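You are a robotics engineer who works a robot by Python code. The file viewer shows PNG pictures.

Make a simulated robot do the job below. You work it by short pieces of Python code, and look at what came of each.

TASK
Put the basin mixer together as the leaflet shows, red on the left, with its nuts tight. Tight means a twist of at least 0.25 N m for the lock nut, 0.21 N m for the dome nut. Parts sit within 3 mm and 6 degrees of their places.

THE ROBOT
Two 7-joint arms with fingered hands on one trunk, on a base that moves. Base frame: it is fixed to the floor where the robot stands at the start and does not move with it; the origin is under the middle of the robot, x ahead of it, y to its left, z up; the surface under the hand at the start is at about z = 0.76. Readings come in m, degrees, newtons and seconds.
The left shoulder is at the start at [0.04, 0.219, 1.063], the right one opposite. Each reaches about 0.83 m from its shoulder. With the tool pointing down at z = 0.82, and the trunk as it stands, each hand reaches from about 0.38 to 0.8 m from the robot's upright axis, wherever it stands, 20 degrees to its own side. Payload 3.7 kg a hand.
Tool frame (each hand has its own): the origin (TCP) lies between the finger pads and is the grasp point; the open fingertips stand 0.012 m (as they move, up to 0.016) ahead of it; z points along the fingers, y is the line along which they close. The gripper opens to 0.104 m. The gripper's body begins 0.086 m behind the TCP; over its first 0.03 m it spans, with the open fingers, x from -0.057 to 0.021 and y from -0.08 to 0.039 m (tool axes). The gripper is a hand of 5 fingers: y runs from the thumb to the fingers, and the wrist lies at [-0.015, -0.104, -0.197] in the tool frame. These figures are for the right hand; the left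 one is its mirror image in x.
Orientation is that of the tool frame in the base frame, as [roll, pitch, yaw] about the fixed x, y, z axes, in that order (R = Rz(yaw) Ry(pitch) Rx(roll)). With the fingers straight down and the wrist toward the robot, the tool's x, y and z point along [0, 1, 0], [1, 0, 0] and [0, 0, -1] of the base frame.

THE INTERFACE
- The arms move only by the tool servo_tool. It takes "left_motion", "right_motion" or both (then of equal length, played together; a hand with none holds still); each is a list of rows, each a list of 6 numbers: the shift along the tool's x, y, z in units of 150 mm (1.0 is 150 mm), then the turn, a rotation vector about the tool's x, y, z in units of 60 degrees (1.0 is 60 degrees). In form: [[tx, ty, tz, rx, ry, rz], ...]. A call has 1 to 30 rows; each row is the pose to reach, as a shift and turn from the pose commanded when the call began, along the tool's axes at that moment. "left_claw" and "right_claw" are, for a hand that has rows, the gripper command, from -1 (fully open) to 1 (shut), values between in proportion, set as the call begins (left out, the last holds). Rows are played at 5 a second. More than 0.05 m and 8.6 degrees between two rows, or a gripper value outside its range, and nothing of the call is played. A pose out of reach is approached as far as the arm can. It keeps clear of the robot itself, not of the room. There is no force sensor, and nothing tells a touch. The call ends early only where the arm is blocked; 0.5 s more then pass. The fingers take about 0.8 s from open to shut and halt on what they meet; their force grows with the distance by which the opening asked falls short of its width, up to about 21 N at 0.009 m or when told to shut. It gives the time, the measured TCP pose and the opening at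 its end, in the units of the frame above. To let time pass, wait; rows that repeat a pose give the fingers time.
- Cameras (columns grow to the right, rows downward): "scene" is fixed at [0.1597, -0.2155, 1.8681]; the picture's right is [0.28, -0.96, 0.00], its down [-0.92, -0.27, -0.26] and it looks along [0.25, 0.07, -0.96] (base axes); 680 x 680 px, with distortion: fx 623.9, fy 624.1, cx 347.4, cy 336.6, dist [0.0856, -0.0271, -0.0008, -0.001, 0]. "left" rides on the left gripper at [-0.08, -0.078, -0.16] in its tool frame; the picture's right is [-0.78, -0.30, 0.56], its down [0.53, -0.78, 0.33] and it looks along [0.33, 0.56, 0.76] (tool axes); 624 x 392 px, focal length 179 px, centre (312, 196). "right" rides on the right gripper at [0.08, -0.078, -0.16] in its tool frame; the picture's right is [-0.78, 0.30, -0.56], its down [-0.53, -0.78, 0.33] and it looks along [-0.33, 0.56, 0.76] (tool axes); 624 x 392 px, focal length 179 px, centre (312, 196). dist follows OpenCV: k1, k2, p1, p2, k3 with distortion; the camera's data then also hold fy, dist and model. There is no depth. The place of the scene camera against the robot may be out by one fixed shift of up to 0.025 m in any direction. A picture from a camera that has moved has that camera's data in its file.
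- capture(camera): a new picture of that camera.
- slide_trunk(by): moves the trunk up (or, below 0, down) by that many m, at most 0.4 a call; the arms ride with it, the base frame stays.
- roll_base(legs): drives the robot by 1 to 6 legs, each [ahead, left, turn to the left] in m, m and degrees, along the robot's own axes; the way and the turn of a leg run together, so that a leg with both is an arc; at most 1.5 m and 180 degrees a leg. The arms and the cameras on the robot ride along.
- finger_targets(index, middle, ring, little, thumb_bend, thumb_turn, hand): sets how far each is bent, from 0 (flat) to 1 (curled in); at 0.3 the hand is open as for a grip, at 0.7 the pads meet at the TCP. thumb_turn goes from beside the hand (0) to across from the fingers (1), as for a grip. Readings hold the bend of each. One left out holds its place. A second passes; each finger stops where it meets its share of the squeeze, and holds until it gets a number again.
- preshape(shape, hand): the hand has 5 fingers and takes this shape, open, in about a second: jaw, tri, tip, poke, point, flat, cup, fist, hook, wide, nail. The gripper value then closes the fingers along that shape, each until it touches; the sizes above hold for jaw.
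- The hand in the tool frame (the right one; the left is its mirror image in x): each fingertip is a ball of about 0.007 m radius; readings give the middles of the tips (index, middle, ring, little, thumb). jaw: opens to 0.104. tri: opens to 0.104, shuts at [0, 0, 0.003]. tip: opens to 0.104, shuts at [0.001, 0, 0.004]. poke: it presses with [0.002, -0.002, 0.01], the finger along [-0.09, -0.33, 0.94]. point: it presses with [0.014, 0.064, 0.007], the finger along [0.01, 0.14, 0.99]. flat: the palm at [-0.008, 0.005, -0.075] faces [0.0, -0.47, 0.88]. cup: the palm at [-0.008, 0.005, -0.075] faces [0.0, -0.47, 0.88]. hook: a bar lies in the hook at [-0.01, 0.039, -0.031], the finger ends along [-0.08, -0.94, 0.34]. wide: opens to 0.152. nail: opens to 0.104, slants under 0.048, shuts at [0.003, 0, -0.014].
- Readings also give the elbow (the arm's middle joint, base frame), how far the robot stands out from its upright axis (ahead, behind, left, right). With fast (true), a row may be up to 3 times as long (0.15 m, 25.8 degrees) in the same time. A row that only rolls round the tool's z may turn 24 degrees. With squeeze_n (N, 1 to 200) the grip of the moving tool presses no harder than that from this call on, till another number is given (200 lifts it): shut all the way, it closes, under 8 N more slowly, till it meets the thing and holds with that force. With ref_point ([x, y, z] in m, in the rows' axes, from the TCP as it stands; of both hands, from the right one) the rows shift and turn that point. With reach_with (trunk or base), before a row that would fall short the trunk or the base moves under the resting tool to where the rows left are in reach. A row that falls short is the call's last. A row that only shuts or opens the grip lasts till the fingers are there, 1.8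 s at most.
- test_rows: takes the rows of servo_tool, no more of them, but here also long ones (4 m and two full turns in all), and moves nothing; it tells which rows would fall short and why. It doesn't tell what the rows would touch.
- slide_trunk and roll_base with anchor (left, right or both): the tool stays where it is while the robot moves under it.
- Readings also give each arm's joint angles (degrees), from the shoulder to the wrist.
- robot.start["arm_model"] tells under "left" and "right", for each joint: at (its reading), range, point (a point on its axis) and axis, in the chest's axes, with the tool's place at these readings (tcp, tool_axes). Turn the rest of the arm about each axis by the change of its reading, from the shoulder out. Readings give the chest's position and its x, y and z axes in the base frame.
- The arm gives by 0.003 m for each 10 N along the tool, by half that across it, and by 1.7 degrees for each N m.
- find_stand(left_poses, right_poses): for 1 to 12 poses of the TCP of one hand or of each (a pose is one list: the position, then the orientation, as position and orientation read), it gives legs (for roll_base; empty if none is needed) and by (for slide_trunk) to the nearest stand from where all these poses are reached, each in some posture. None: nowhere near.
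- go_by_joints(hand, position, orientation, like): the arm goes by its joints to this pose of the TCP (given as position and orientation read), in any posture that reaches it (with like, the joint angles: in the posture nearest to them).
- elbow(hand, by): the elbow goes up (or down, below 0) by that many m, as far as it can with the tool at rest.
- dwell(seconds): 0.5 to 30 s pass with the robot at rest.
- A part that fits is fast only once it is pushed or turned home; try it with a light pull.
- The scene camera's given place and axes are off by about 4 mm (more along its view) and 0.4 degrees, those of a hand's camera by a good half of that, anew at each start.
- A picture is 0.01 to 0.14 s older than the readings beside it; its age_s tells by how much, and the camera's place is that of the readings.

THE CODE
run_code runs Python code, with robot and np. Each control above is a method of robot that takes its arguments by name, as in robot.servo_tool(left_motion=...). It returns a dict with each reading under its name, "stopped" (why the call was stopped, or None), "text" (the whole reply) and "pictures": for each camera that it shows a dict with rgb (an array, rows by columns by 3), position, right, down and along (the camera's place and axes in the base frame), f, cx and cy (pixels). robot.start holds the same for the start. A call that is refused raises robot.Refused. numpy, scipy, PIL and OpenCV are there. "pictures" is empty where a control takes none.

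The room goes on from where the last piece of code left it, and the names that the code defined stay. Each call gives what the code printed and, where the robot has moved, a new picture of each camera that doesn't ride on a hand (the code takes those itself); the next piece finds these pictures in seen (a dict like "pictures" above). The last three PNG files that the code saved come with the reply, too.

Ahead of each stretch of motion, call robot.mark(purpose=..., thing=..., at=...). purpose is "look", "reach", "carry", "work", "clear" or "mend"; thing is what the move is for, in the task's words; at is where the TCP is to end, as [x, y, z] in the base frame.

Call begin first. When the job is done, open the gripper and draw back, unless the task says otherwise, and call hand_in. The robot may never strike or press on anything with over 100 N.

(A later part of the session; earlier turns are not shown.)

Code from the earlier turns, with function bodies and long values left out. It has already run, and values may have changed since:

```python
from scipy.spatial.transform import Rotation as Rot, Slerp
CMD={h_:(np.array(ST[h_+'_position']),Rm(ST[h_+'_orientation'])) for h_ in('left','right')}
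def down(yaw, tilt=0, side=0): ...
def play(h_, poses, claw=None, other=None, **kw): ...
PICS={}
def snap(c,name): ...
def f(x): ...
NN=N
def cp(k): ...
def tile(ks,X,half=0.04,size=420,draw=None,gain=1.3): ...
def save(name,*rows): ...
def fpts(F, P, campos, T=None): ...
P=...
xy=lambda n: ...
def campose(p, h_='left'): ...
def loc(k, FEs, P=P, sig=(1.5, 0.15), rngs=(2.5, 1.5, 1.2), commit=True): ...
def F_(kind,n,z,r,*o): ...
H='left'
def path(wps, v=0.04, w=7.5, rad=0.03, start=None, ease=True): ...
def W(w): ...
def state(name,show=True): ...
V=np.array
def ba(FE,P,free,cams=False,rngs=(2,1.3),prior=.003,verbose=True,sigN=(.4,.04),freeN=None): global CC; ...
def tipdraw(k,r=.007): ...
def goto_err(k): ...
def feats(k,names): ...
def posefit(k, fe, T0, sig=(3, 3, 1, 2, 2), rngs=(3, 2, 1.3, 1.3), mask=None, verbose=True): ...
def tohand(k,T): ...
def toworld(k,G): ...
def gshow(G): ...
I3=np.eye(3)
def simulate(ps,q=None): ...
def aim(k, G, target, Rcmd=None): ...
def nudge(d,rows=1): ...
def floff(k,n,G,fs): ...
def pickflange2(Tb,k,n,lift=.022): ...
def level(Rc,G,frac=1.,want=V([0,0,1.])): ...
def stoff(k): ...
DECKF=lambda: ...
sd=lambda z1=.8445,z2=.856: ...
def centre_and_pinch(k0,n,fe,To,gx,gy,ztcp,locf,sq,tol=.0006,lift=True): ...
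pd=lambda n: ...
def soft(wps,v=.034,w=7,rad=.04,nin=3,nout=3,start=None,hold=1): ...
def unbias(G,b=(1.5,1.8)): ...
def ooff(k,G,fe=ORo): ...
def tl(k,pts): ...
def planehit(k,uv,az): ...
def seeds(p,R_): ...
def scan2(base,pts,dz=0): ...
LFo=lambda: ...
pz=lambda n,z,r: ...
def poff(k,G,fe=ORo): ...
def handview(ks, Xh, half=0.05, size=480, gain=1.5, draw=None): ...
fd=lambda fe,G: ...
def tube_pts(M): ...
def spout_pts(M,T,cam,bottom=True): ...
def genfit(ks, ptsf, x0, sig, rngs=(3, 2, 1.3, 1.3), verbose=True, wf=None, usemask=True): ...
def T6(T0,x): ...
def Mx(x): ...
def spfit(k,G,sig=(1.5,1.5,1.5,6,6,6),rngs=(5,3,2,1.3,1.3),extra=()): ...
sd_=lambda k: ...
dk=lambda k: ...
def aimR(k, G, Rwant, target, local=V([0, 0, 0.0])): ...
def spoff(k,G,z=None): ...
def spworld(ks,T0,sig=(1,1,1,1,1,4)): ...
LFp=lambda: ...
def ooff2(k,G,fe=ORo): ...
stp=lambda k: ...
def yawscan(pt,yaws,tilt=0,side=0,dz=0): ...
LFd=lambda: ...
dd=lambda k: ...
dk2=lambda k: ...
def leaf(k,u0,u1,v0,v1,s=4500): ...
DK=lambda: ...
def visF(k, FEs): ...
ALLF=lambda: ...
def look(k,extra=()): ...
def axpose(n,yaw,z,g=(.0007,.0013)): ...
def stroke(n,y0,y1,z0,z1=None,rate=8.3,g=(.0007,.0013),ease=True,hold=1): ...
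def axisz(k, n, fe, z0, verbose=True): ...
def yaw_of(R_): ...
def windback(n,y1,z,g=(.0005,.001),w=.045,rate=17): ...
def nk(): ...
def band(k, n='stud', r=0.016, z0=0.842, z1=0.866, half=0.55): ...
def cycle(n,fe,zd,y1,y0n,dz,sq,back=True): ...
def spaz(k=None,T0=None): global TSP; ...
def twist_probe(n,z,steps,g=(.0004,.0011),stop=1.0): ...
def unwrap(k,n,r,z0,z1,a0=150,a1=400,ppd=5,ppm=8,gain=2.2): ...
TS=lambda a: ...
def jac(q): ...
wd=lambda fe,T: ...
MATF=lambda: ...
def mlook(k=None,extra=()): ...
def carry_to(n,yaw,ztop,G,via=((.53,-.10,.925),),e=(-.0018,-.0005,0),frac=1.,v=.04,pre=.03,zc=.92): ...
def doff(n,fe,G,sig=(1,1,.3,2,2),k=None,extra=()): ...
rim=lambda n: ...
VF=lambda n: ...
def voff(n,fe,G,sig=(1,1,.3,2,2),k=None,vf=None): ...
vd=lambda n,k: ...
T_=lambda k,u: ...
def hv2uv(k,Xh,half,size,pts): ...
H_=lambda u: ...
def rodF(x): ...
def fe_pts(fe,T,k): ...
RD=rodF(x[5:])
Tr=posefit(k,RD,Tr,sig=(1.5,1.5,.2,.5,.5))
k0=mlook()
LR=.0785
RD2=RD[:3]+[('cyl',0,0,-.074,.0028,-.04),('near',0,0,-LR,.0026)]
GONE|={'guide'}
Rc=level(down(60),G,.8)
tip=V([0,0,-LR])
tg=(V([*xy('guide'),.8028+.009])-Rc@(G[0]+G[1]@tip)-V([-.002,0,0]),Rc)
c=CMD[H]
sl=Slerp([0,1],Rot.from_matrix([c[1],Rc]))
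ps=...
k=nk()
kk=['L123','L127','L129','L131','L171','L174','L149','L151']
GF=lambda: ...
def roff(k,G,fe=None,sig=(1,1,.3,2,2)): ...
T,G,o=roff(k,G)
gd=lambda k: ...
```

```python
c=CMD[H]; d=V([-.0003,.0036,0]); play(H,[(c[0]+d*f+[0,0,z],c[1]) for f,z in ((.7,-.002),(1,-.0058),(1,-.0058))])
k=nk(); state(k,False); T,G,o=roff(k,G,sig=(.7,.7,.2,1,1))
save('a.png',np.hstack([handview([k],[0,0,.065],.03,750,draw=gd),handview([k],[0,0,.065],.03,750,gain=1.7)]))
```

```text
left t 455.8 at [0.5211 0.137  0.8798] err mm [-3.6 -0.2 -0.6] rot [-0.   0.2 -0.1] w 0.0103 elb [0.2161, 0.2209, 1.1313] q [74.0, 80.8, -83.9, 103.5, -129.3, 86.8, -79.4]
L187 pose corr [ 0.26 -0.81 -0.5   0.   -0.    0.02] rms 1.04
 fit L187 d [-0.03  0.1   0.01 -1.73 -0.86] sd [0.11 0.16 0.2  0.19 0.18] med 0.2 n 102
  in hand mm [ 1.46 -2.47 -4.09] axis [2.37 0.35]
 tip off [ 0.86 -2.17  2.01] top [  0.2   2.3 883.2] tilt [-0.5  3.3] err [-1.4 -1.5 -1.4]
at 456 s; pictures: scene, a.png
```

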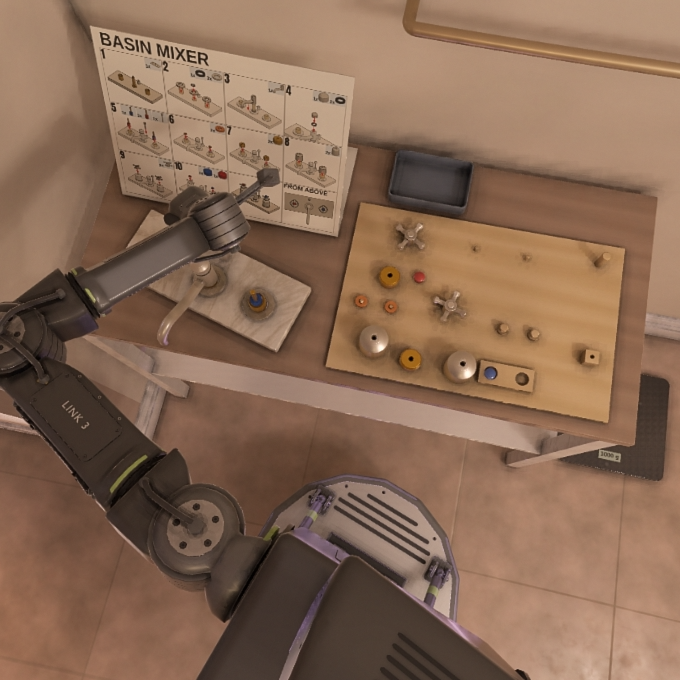

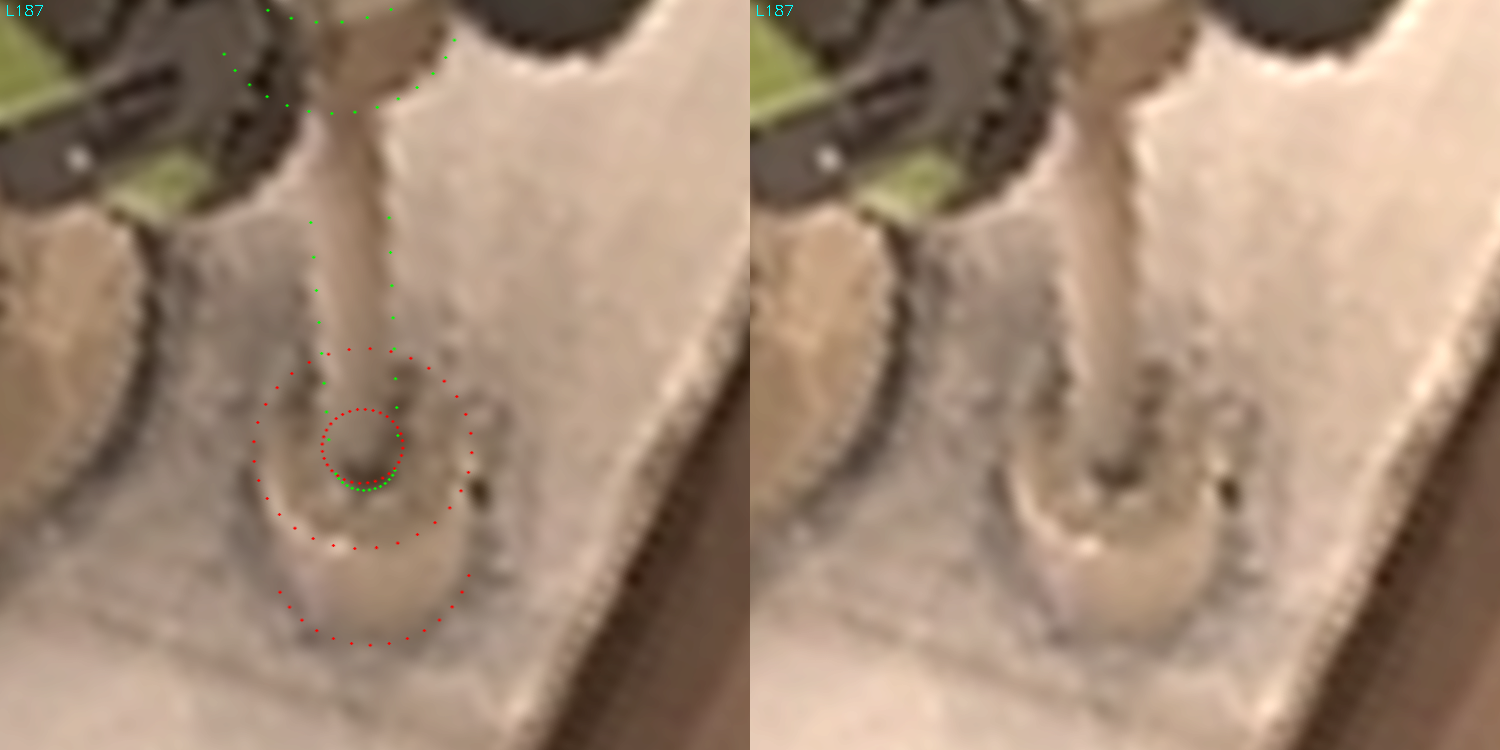

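```python
G=tohand('L186',posefit('L186',RD2,toworld('L186',(V([.0014,-.0025,-.0041]),Rot.from_rotvec(np.radians([-.7,-.76,0])).as_matrix()@np.diag([1,-1,-1.]))),sig=(.5,.5,.1,.5,.5))); gshow(G)
c=CMD[H]; d=V([.0006,-.0002,0]); play(H,[(c[0]+d+[0,0,z],c[1]) for z in (-.001,-.003,-.005,-.007,-.007)])
k=nk(); state(k,False); T,G1,o=roff(k,G,fe=RD[:3]+[('cyl',0,0,-.066,.0028,-.04)],sig=(.7,.7,.5,1,1))
save('a.png',np.hstack([handview([k],[0,0,.05],.04,750,draw=gd),handview([k],[0,0,.05],.04,750,gain=1.7)]))
```

```text
fit L186 d [ 0.03 -0.05 -0.   -0.02  0.02] sd [0.11 0.13 0.1  0.28 0.18] med 0.14 n 96
  in hand mm [ 1.35 -2.53 -4.1 ] axis [ 0.76 -0.67]
left t 457.2 at [0.5233 0.137  0.8738] err mm [-2.  -0.   0.4] rot [-0.   0.2 -0.1] w 0.0078 elb [0.2176, 0.2162, 1.1305] q [73.2, 80.5, -84.3, 103.1, -129.8, 85.9, -78.9]
L188 pose corr [ 0.15 -0.69 -1.52 -0.   -0.    0.01] rms 1.03
 fit L188 d [ 0.77 -0.56 -0.2  -0.6   0.67] sd [0.15 0.29 0.44 0.76 0.34] med 0.18 n 87
  in hand mm [ 0.41 -2.62 -3.9 ] axis [0.48 0.19]
 tip off [-0.26 -0.6  -4.73] top [  1.2   2.5 876.5] tilt [1.  2.3] err [-1.8 -0.4 -0.9]
at 457 s; pictures: scene, a.png
```

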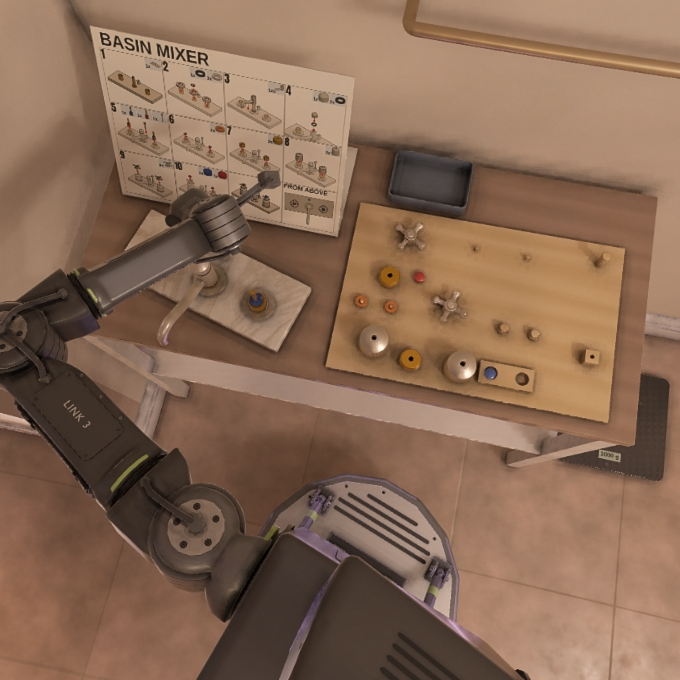

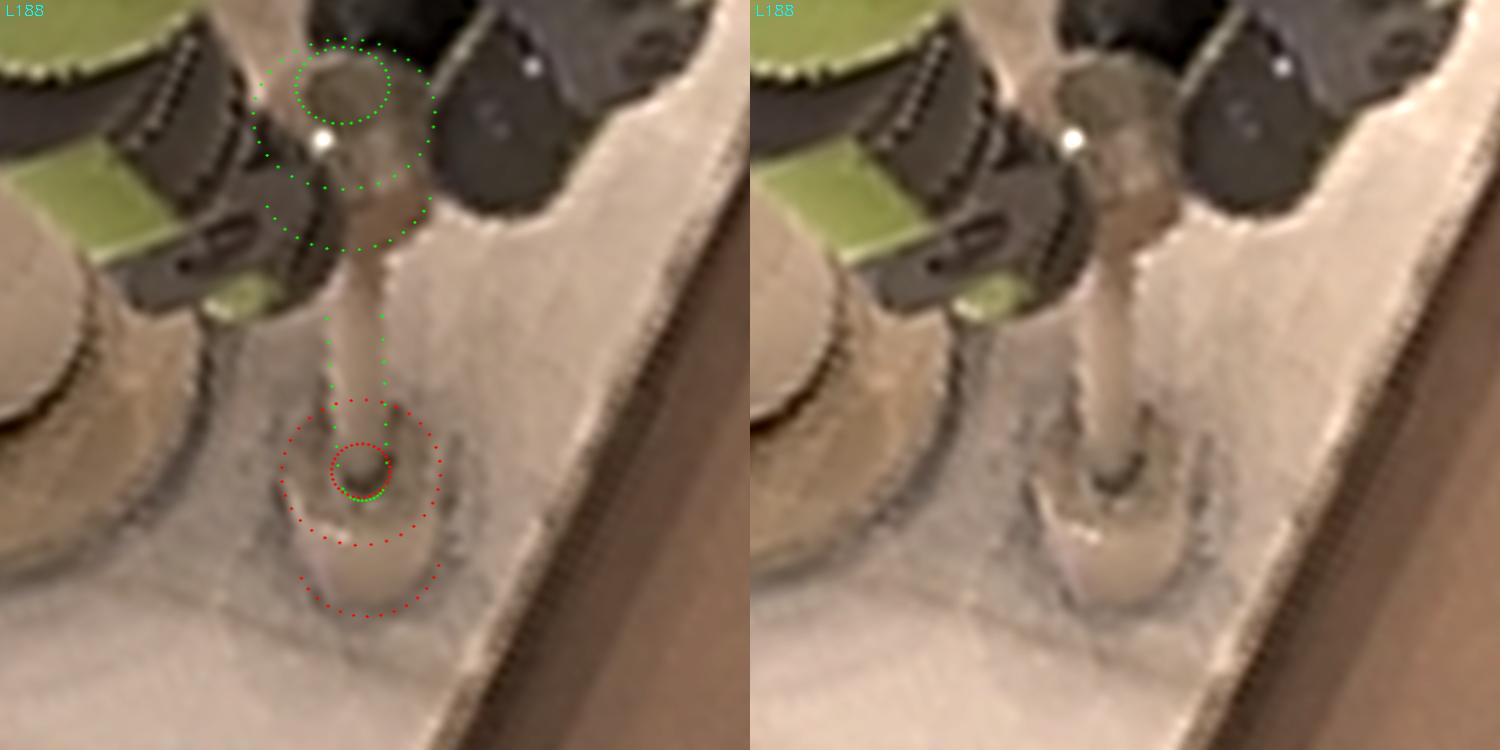

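```python
G=G1; c=CMD[H]; d=V([-.001,-.0022,0]); play(H,[(c[0]+d*f+[0,0,z],c[1]) for f,z in ((.6,-.002),(1,-.005),(1,-.009),(1,-.013),(1,-.015),(1,-.015))])
k=nk(); state(k,False); T,G,o=roff(k,G,fe=RD[:3]+[('cyl',0,0,-.052,.0028,-.035)],sig=(.7,.7,.7,1,1))
save('a.png',np.hstack([handview([k],[0,0,.04],.04,750,draw=gd),handview([k],[0,0,.04],.04,750,gain=1.7)]))
```

```text
left t 458.4 at [0.5216 0.136  0.8593] err mm [-2.7  1.2  0.9] rot [-0.   0.2 -0.1] w 0.0077 elb [0.2216, 0.214, 1.1261] q [71.6, 80.1, -85.1, 102.8, -130.8, 84.3, -77.2]
L189 pose corr [-0.54 -0.8  -1.39  0.   -0.    0.03] rms 1.07
 fit L189 d [-0.2  -0.03  0.    0.17 -1.29] sd [0.16 0.37 0.56 0.82 0.38] med 0.24 n 88
  in hand mm [ 0.56 -2.74 -3.9 ] axis [ 1.51 -0.6 ]
 tip off [  0.66  -2.25 -19.08] top [  0.2   0.5 862.2] tilt [-0.3  2. ] err [-1.6 -0.2 -0.2]
at 458 s; pictures: scene, a.png
```

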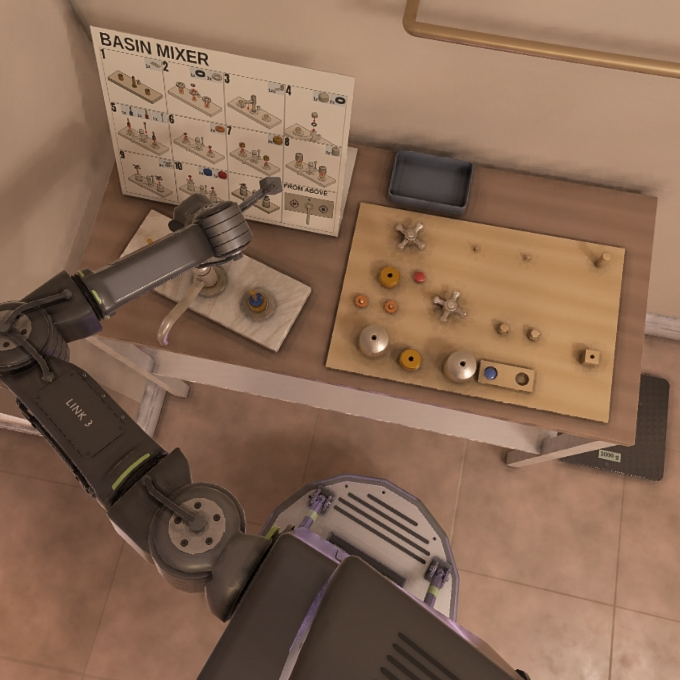

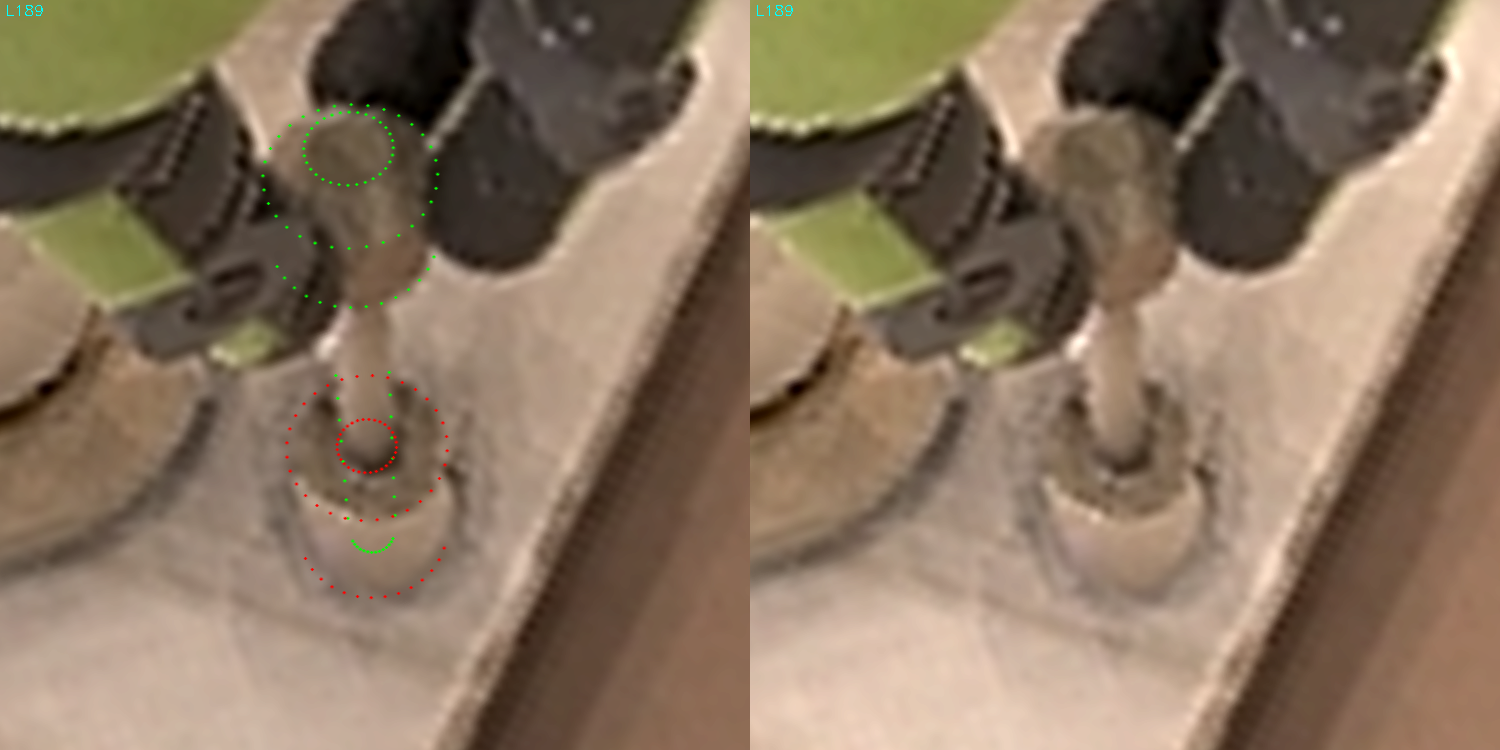

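```python
c=CMD[H]; play(H,[(c[0]+[0,0,z],c[1]) for z in (-.003,-.006,-.006)])
k=nk(); state(k,False); T,G,o=roff(k,G,fe=RD[:3]+[('cyl',0,0,-.046,.0028,-.035)],sig=(.7,.7,1,1,1)); zr=axisz(k,'guide',RD[:3],.858)
save('a.png',np.hstack([handview([k],[0,0,.04],.04,750,draw=gd),handview([k],[0,0,.04],.04,750,gain=1.7)]))
```

```text
left t 459.5 at [0.522  0.1354 0.8554] err mm [-2.3  0.6  3. ] rot [-0.   0.2 -0.1] w 0.007 elb [0.2194, 0.2181, 1.1221] q [71.1, 79.9, -85.3, 102.6, -131.1, 83.7, -76.8]
L190 pose corr [ 0.32 -1.   -0.91 -0.01 -0.   -0.01] rms 0.95
 fit L190 d [-1.06  0.69  1.94  0.85 -0.68] sd [0.18 0.42 0.67 0.73 0.38] med 0.15 n 81
  in hand mm [ 1.84 -2.76 -5.83] axis [ 1.67 -1.68]
 tip off [ -0.65  -0.65 -21.65] top [ -1.8   1.  859.6] tilt [-0.9  1.2] err [-2.6 -0.4  1.3]
  height L190 862.55 [-0.14 -0.04]
at 459 s; pictures: scene, a.png
```

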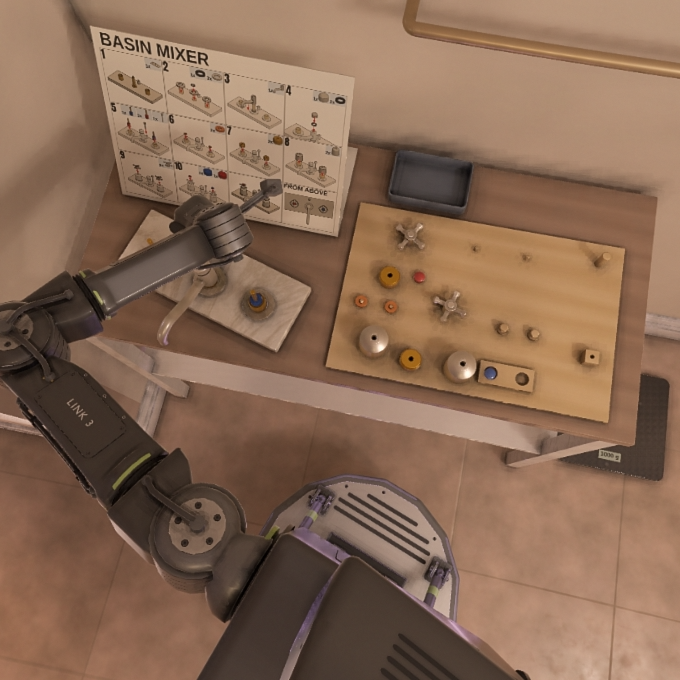

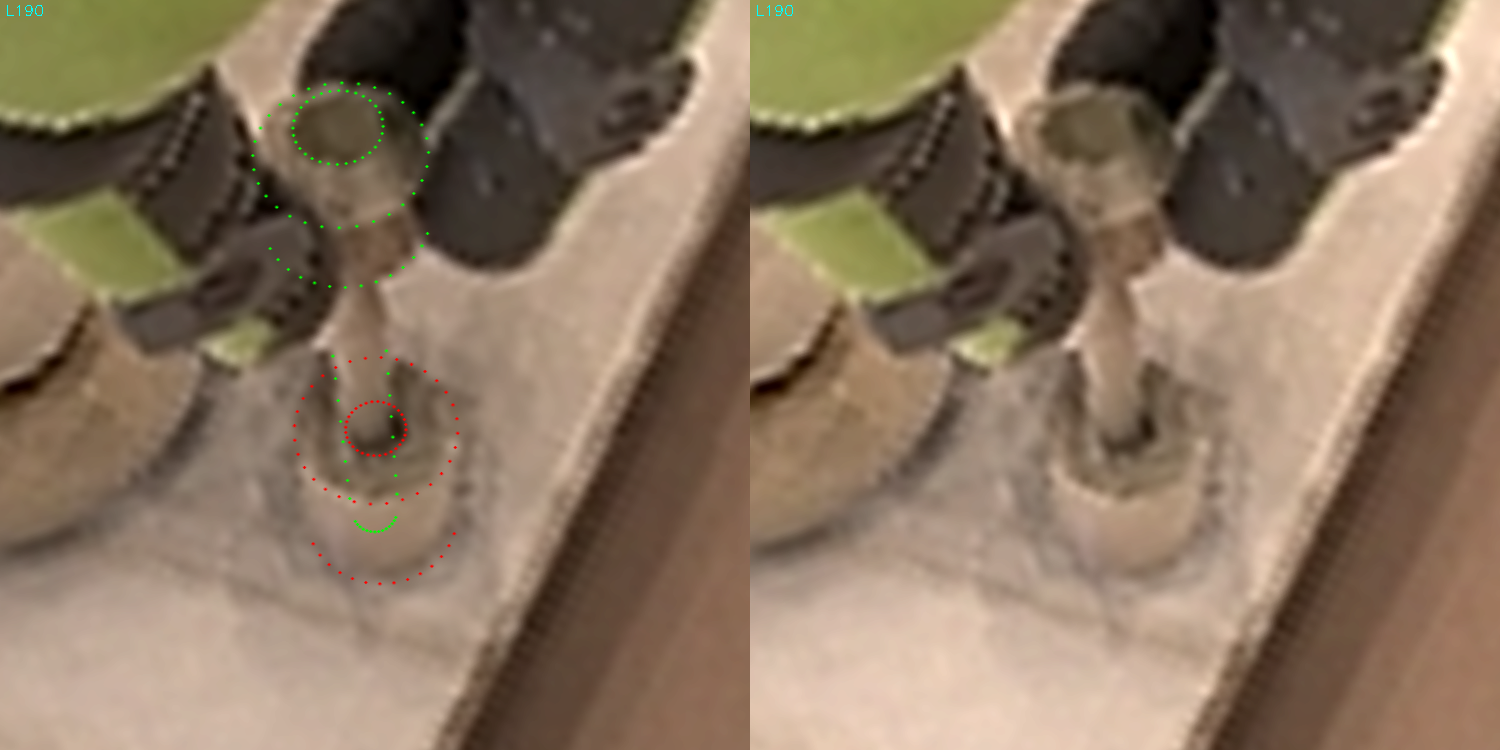

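```python
robot.mark(purpose='clear',thing='pop-up rod',at=[0.522,0.13,0.90])
play(H,[CMD[H]],claw=W(.034),squeeze_n=200)
k=nk(); state(k,False); loc(k,GF()+[F_('near','stud','hub_z0','hub_r'),F_('all','vR',.8145,'c_r')],sig=(1.5,.06)); zr=axisz(k,'guide',RD[:3],.860); kr=k
robot.mark(purpose='reach',thing='washer',at=[0.5063,-0.1339,0.783])
c=CMD[H]; Rg=down(20,-1.5); tg=(V([.5080,-.1340,.805]),Rg)
ps=path([(c[0]+[0,0,.05],c[1]),(V([.515,-.03,.895]),down(38)),(V([.508,-.125,.85]),down(22,-1.5)),tg],v=.04,rad=.03)+[tg]
simulate(ps); play(H,ps,claw=W(.034))
GONE|={'cB'}
k=mlook()
save('a.png',np.hstack([handview([kr],[0,0,.02],.05,600),handview([k],[0,0,.02],.04,600)]),tile(['L176','L175','L103','L178'],[*xy('wA'),.78],half=.02,size=300),tile(['L176','L175','L103','L178'],[*xy('wB'),.78],half=.02,size=300))
```

```text
left t 460.9 at [0.5232 0.1355 0.8535] err mm [-1.1  0.7  1.1] rot [-0.   0.2 -0.1] w 0.035 elb [0.2212, 0.2168, 1.1258] q [71.0, 79.8, -85.4, 102.4, -131.1, 83.5, -76.8]
L191 pose corr [-0.52 -0.33 -0.56  0.01 -0.    0.02] rms 1.21
  height L191 858.57 [0.26 0.09]
sim: rows 12 margin 19.1 elbow ymax 0.218 end q [  68.   52.  -91.  112. -145.   85.  -78.] [0.3237 0.1197 1.0676]
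left t 464.2 at [ 0.5049 -0.1334  0.8068] err mm [-3.1  0.6  1.8] rot [-0.3  0.1  0.1] w 0.035 elb [0.3236, 0.1206, 1.0774] q [69.8, 53.0, -92.7, 113.6, -144.4, 84.2, -76.9]
L192 pose corr [-0.66 -0.74  0.56 -0.    0.   -0.01] rms 1.09
  tcp [ 0.5051 -0.134   0.8067] err [-2.9 -0.   1.7] n 4 w 0.035 tips [[-7.9, 23.8, 4.1], [8.5, 23.9, 3.9], [0.4, -25.2, 3.4]]
at 464 s; pictures: scene, a.png
```

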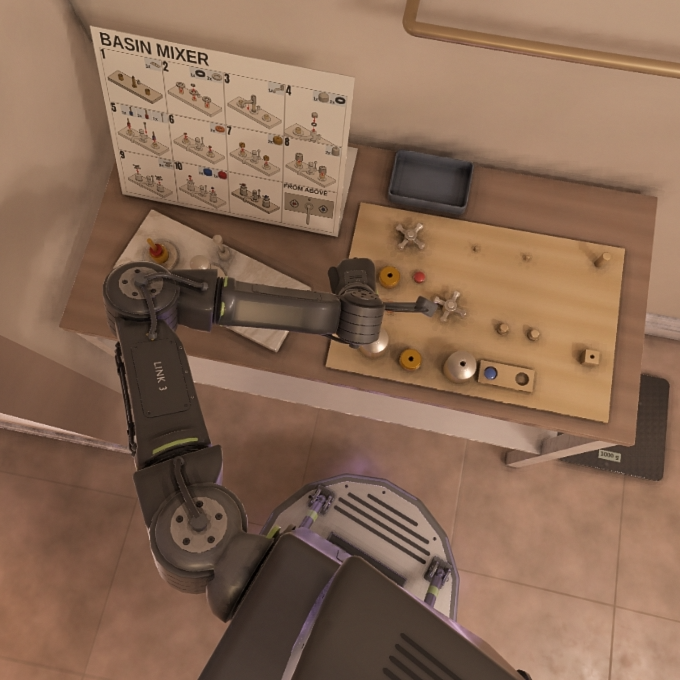

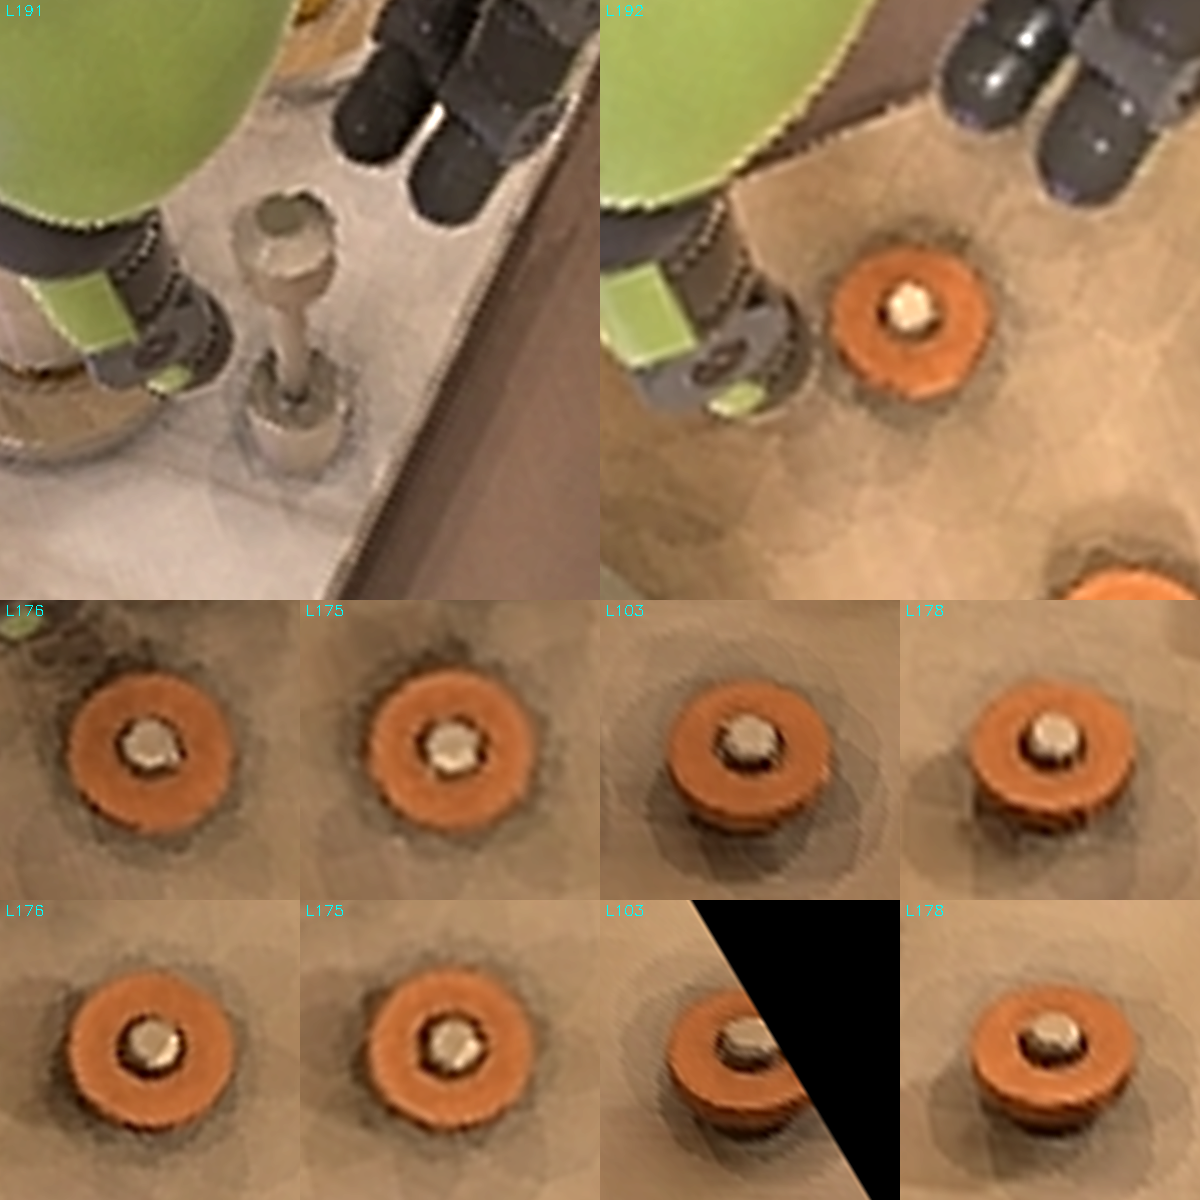

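```python
P.update(w_z=.7820,w_ro=.0106,w_ri=.0044,w_z0=.7792)
for q in ('L178',): NN[q]=np.zeros(6); loc(q,VF('vR')+feats('',['wA','nutA','wB']),sig=(2,.1))
ka=['L176','L175','L103','L104','L178',k]; kb=['L176','L175','L178',k,'L167']
FE=[]
for n,kk in (('wA',ka),('wB',kb)): FE+=[(F_('far',n,'w_z','w_ro'),kk),(F_('near',n,'w_z','w_ri'),kk),(F_('near',n,'w_z','w_ro'),[q for q in kk if q in('L103','L104','L178')]),(F_('near',n,'w_z0','w_ro'),[q for q in kk if q in('L103','L104','L178')])]
ba(FE,P,['wAx','wAy','wBx','wBy','w_z','w_ro','w_ri','w_z0'],rngs=(1.5,1.2))
tw=P['w_z']-P['w_z0']; WS=[('far',0,0,0,P['w_ro']),('near',0,0,-tw,P['w_ro']),('near',0,0,0,P['w_ri'])]
Tw=posefit(k,WS,(V([*xy('wA'),P['w_z']]),I3),sig=(1.5,1.5,.2,1,1)); gshow(tohand(k,Tw))
save('a.png',np.hstack([tile([q],[*xy('wA'),.78],half=.02,size=400,draw=wd(WS,(V([*xy('wA'),P['w_z']]),I3))(q)) for q in ('L176','L103','L178',k)]))
```

```text
L178 pose corr [-0.02 -0.2  -0.27  0.    0.01  0.01] rms 0.89
{'L103': 0.19, 'L104': 0.23, 'L167': 0.39, 'L175': 0.25, 'L176': 0.26, 'L178': 0.31, 'L192': 0.27} 
 {'wAx': 506.3, 'wAy': -133.6, 'wBx': 510.8, 'wBy': -188.4, 'w_z': 780.9, 'w_ro': 10.6, 'w_ri': 3.2, 'w_z0': 780.9}
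 fit L192 d [ 0.17  0.42 -0.01 -0.37  0.08] sd [0.16 0.19 0.2  0.93 0.95] med 0.33 n 42
  in hand mm [ 0.36  2.26 25.82] axis [ 0.24 -1.34]
at 464 s; pictures: a.png
```

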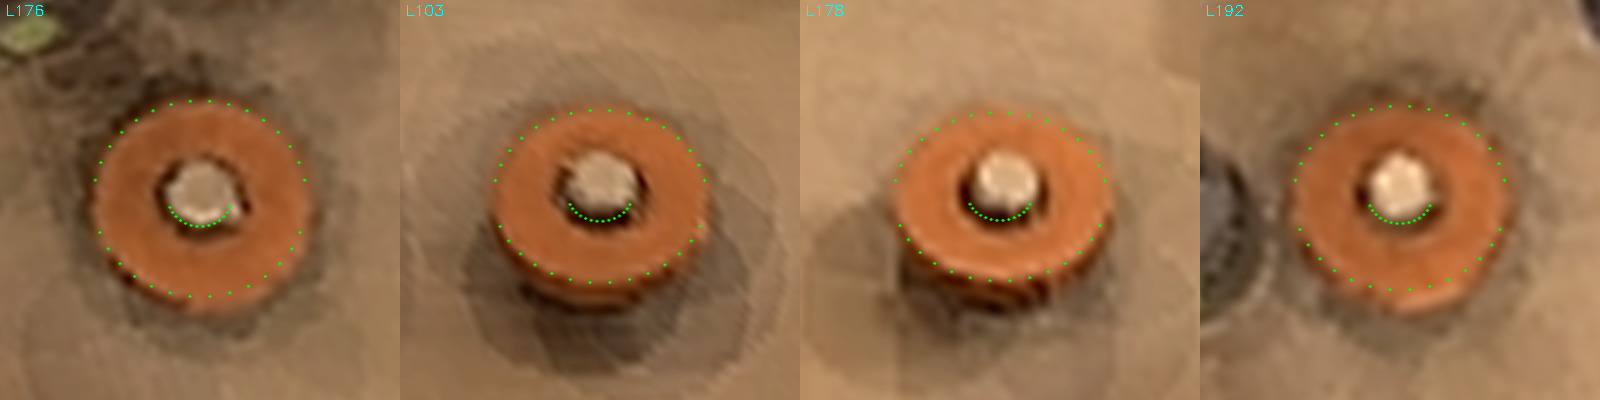

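```python
P.update(w_z=.7813,w_ro=.0108,w_ri=.0045,w_z0=.7783)
WS=[('far',0,0,0,.0108),('near',0,0,-.003,.0108),('cyl',0,0,-.0028,.0108,-.0002)]
Tw=posefit(k,WS,(V([*xy('wA'),P['w_z']]),I3),sig=(1.5,1.5,.2,1,1)); gshow(tohand(k,Tw))
tg=aim(k,(V([.0002,.0003,.0020]),I3),Tw[0]); play(H,path([tg],v=.009)+[tg],claw=W(.032))
k=mlook(); Tw=posefit(k,WS,Tw,sig=(1.5,1.5,.15,1,1)); gshow(tohand(k,Tw)); print(campose(PICS[k])[0])
save('a.png',handview([k],[0,0,.003],.035,700,draw=lambda k:wd(WS,Tw)(k)+tipdraw(k)))
```

```text
fit L192 d [ 0.32 -0.57  0.01 -0.15  0.32] sd [0.16 0.21 0.2  0.94 0.98] med 0.39 n 46
  in hand mm [-0.62  2.04 25.35] axis [-0.04 -1.19]
left t 465.6 at [ 0.5067 -0.1346  0.7829] err mm [-2.6 -0.2  1.3] rot [-0.3  0.1  0.1] w 0.0336 elb [0.3212, 0.1165, 1.0635] q [67.4, 51.6, -93.9, 110.7, -147.0, 81.7, -75.9]
L193 pose corr [-0.93 -0.2  -0.41 -0.    0.02 -0.06] rms 1.04
  tcp [ 0.5074 -0.1349  0.7824] err [-2.  -0.5  0.7] n 4 w 0.0336 tips [[-7.8, 23.2, 4.1], [9.1, 23.3, 4.5], [-0.4, -23.2, 2.7]]
 fit L193 d [-0.65  0.18 -0.02  0.21 -0.18] sd [0.12 0.2  0.15 0.92 0.95] med 0.19 n 46
  in hand mm [ 1.31 -0.97  1.08] axis [-0.23 -1.44]
[ 0.5083 -0.1346  0.7828]
at 466 s; pictures: scene, a.png
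```

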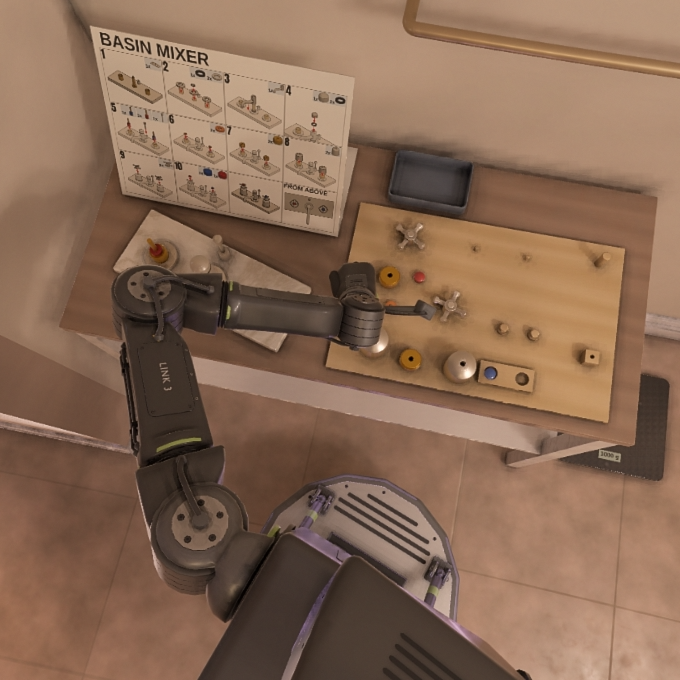

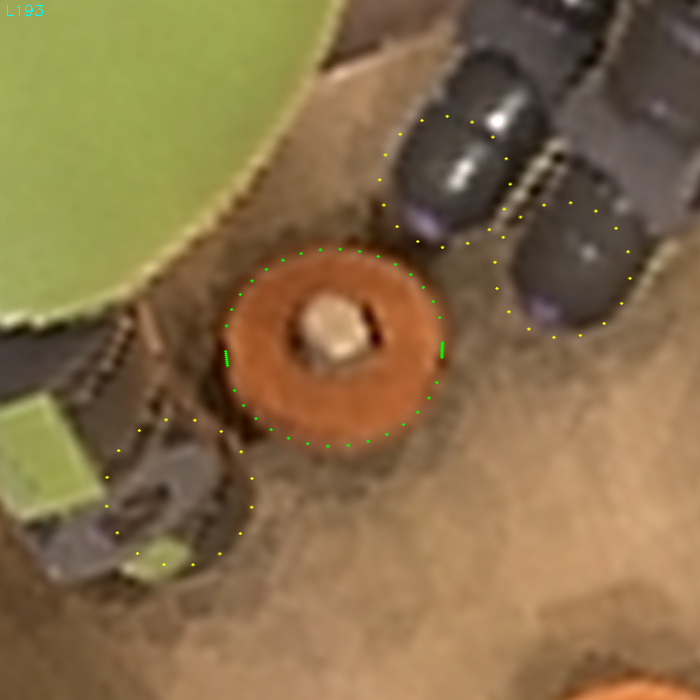

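```python
nudge([0,.0004,.0009])
k0=mlook(); Tw=posefit(k0,WS,Tw,sig=(1.5,1.5,.15,1,1)); G=tohand(k0,Tw); gshow(G)
if .0008<G[0][2]<.0030:
    play(H,[CMD[H]],claw=1,squeeze_n=3)
    robot.mark(purpose='carry',thing='washer',at=[0.4847,0.2434,0.826])
    c=CMD[H]; play(H,[(c[0]+[0,0,z],c[1]) for z in (.002,.005,.010,.017,.025,.030)])
    k=nk(); state(k); T=posefit(k,WS,toworld(k,G),sig=(1.5,1.5,.5,5,5)); G=tohand(k,T); gshow(G)
    save('a.png',handview([k0,k],[0,0,.003],.035,600,draw=fd(WS,G)))
```

```text
left t 466.1 at [ 0.5063 -0.1325  0.7839] err mm [-3.   1.5  1.4] rot [-0.3  0.1  0.1] w 0.0336 elb [0.3239, 0.1143, 1.0672] q [67.5, 51.8, -93.8, 110.7, -146.8, 81.6, -76.0]
L194 pose corr [-0.45  1.91 -0.22  0.01  0.02 -0.02] rms 1.11
  tcp [ 0.5077 -0.1345  0.783 ] err [-1.6 -0.5  0.5] n 4 w 0.0336 tips [[-7.8, 23.2, 4.1], [9.1, 23.3, 4.5], [-0.4, -23.2, 2.7]]
 fit L194 d [-0.02 -0.09 -0.02  0.25 -0.08] sd [0.12 0.17 0.15 0.89 0.95] med 0.14 n 45
  in hand mm [ 0.97 -1.47  1.81] axis [-0.56 -1.61]
left t 467.4 at [ 0.5065 -0.1325  0.7841] err mm [-2.8  1.5  1.6] rot [-0.3  0.1  0.1] w 0.0163 elb [0.3239, 0.1143, 1.0672] q [67.5, 51.8, -93.8, 110.7, -146.8, 81.6, -76.0]
left t 469.9 at [ 0.5067 -0.1328  0.8148] err mm [-2.6  1.2  2.3] rot [-0.3  0.1  0.1] w 0.0 elb [0.3245, 0.1204, 1.0782] q [70.4, 53.3, -92.0, 114.0, -143.5, 84.7, -77.7]
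L195 cam-tcp [ 0.5067 -0.1331  0.813 ] minus cmd [-2.6  0.9  0.5] rot [-0.15  0.05  0.16] 
  tips [[-8.5, -0.3, 3.1], [7.9, 3.4, 3.5], [0.2, -7.9, 2.4]] [0.7, 0.71, 0.98, 0.99, 0.7, 1.0] 0.0
 fit L195 d [-3.36 -0.05 -0.12  2.9   4.24] sd [0.28 0.35 0.49 3.   3.69] med 0.41 n 32
  in hand mm [ 2.08 -4.64  2.01] axis [-4.74  1.37]
at 470 s; pictures: scene, a.png
```

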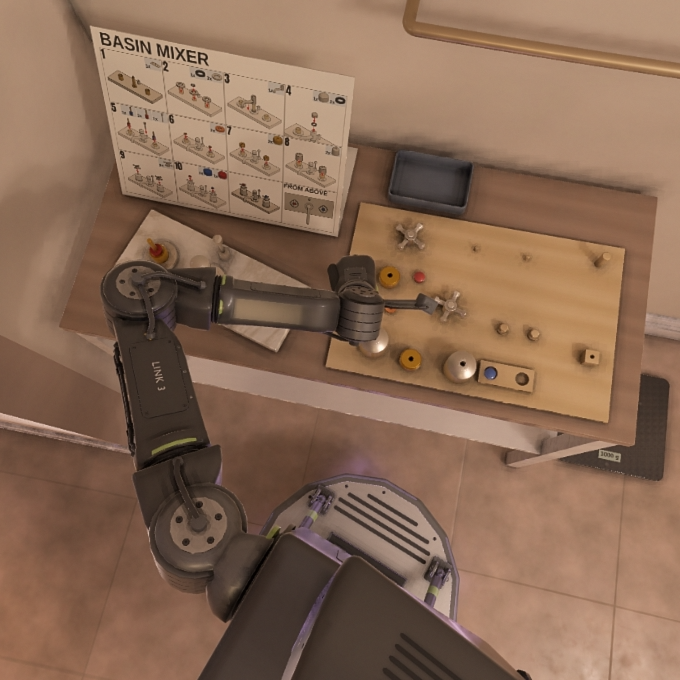

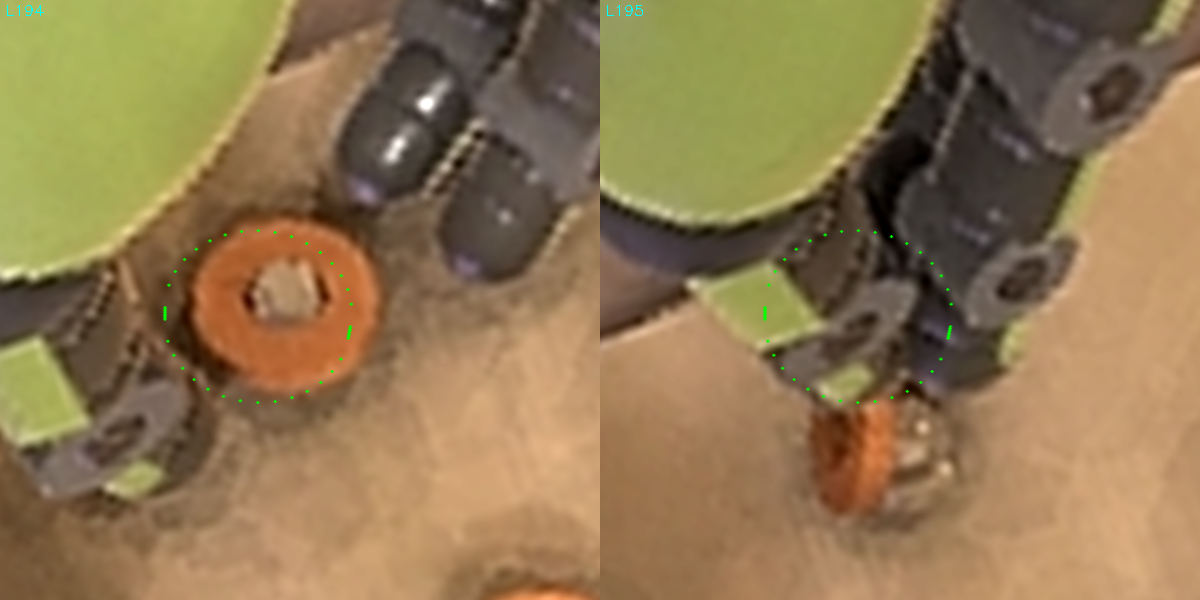

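```python
loc(k,feats('',['wB','shA'])+feats('',['nutA','nutB'])[1::2],sig=(1,.07)); snap('scene','S'+k[1:]); snap('right','R'+k[1:])
XA=V([*xy('wA'),.775])
save('a.png',tile([k,'S'+k[1:],'R'+k[1:]],XA,half=.03,size=520,gain=1.6),PICS['R'+k[1:]]['rgb']); print(cp('R'+k[1:])['position'])
```

```text
L195 pose corr [ 0.01 -0.39  0.83 -0.    0.   -0.  ] rms 0.81
[ 0.2542 -0.5393  1.338 ]
at 473 s; pictures: a.png
```

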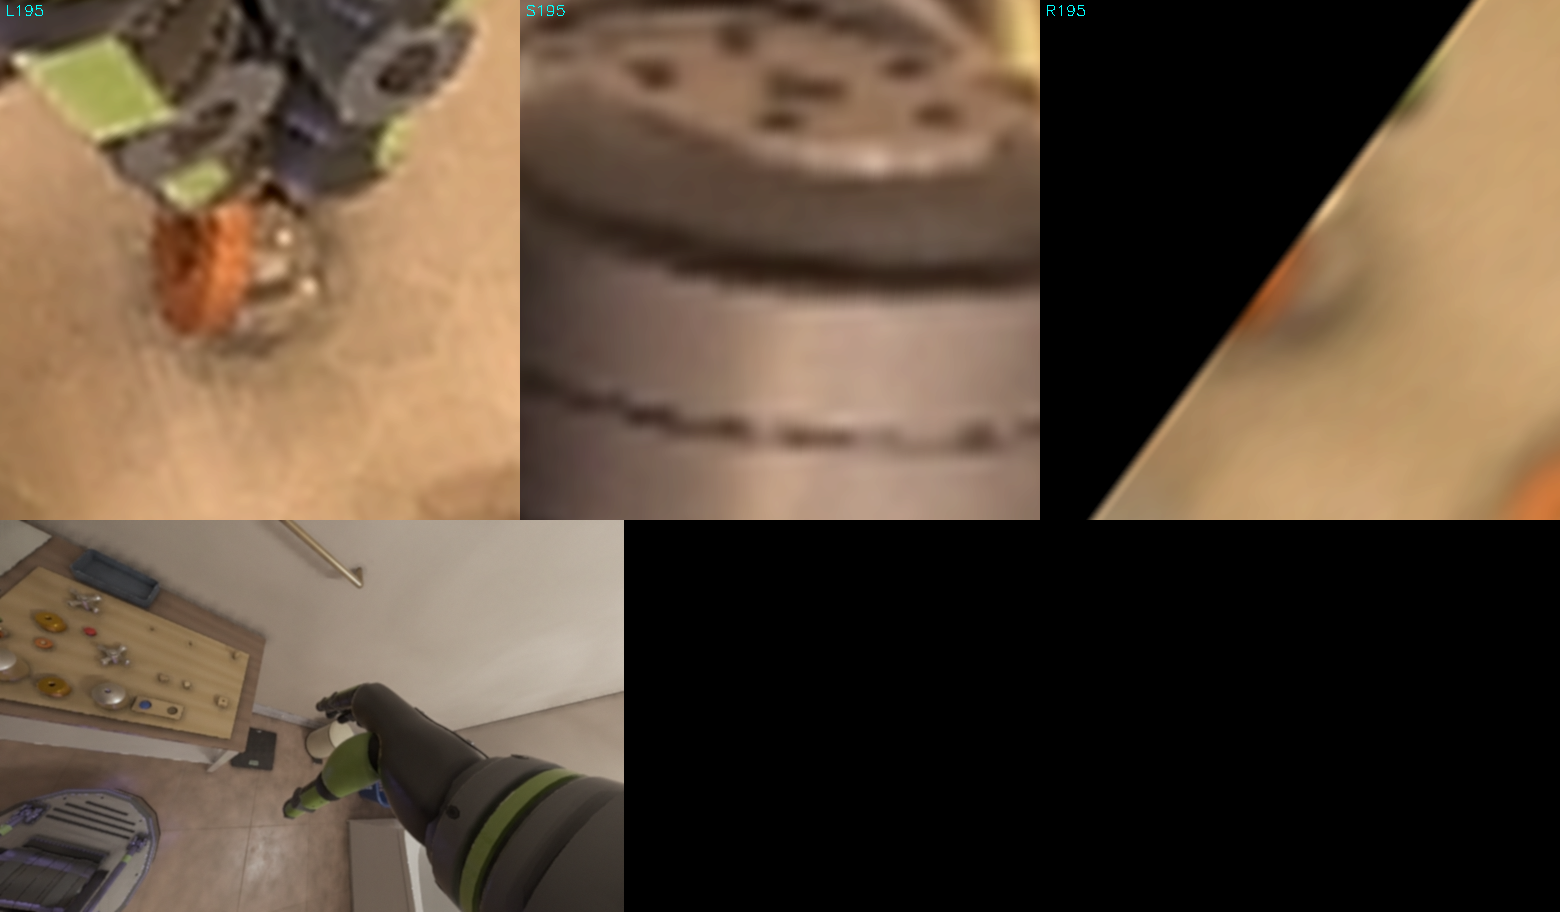

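```python
robot.mark(purpose='mend',thing='washer',at=[0.5067,-0.133,0.813])
play(H,[CMD[H]],claw=W(.040),squeeze_n=200)
GONE|={'wA'}
k=mlook()
save('a.png',tile([k],XA,half=.03,size=800,gain=1.6),PICS[k]['rgb'])
```

```text
left t 473.9 at [ 0.5067 -0.1329  0.8149] err mm [-2.6  1.1  2.4] rot [-0.3  0.1  0.1] w 0.0392 elb [0.3245, 0.1204, 1.0782] q [70.4, 53.3, -92.0, 114.0, -143.5, 84.7, -77.7]
L196 pose corr [ 0.08 -0.45  0.77 -0.    0.   -0.01] rms 0.78
  tcp [ 0.5068 -0.1336  0.8139] err [-2.6  0.5  1.4] n 4 w 0.0392 tips [[-9.4, 26.5, 4.7], [8.6, 26.9, 3.6], [0.8, -27.8, 2.7]]
at 474 s; pictures: scene, a.png
```

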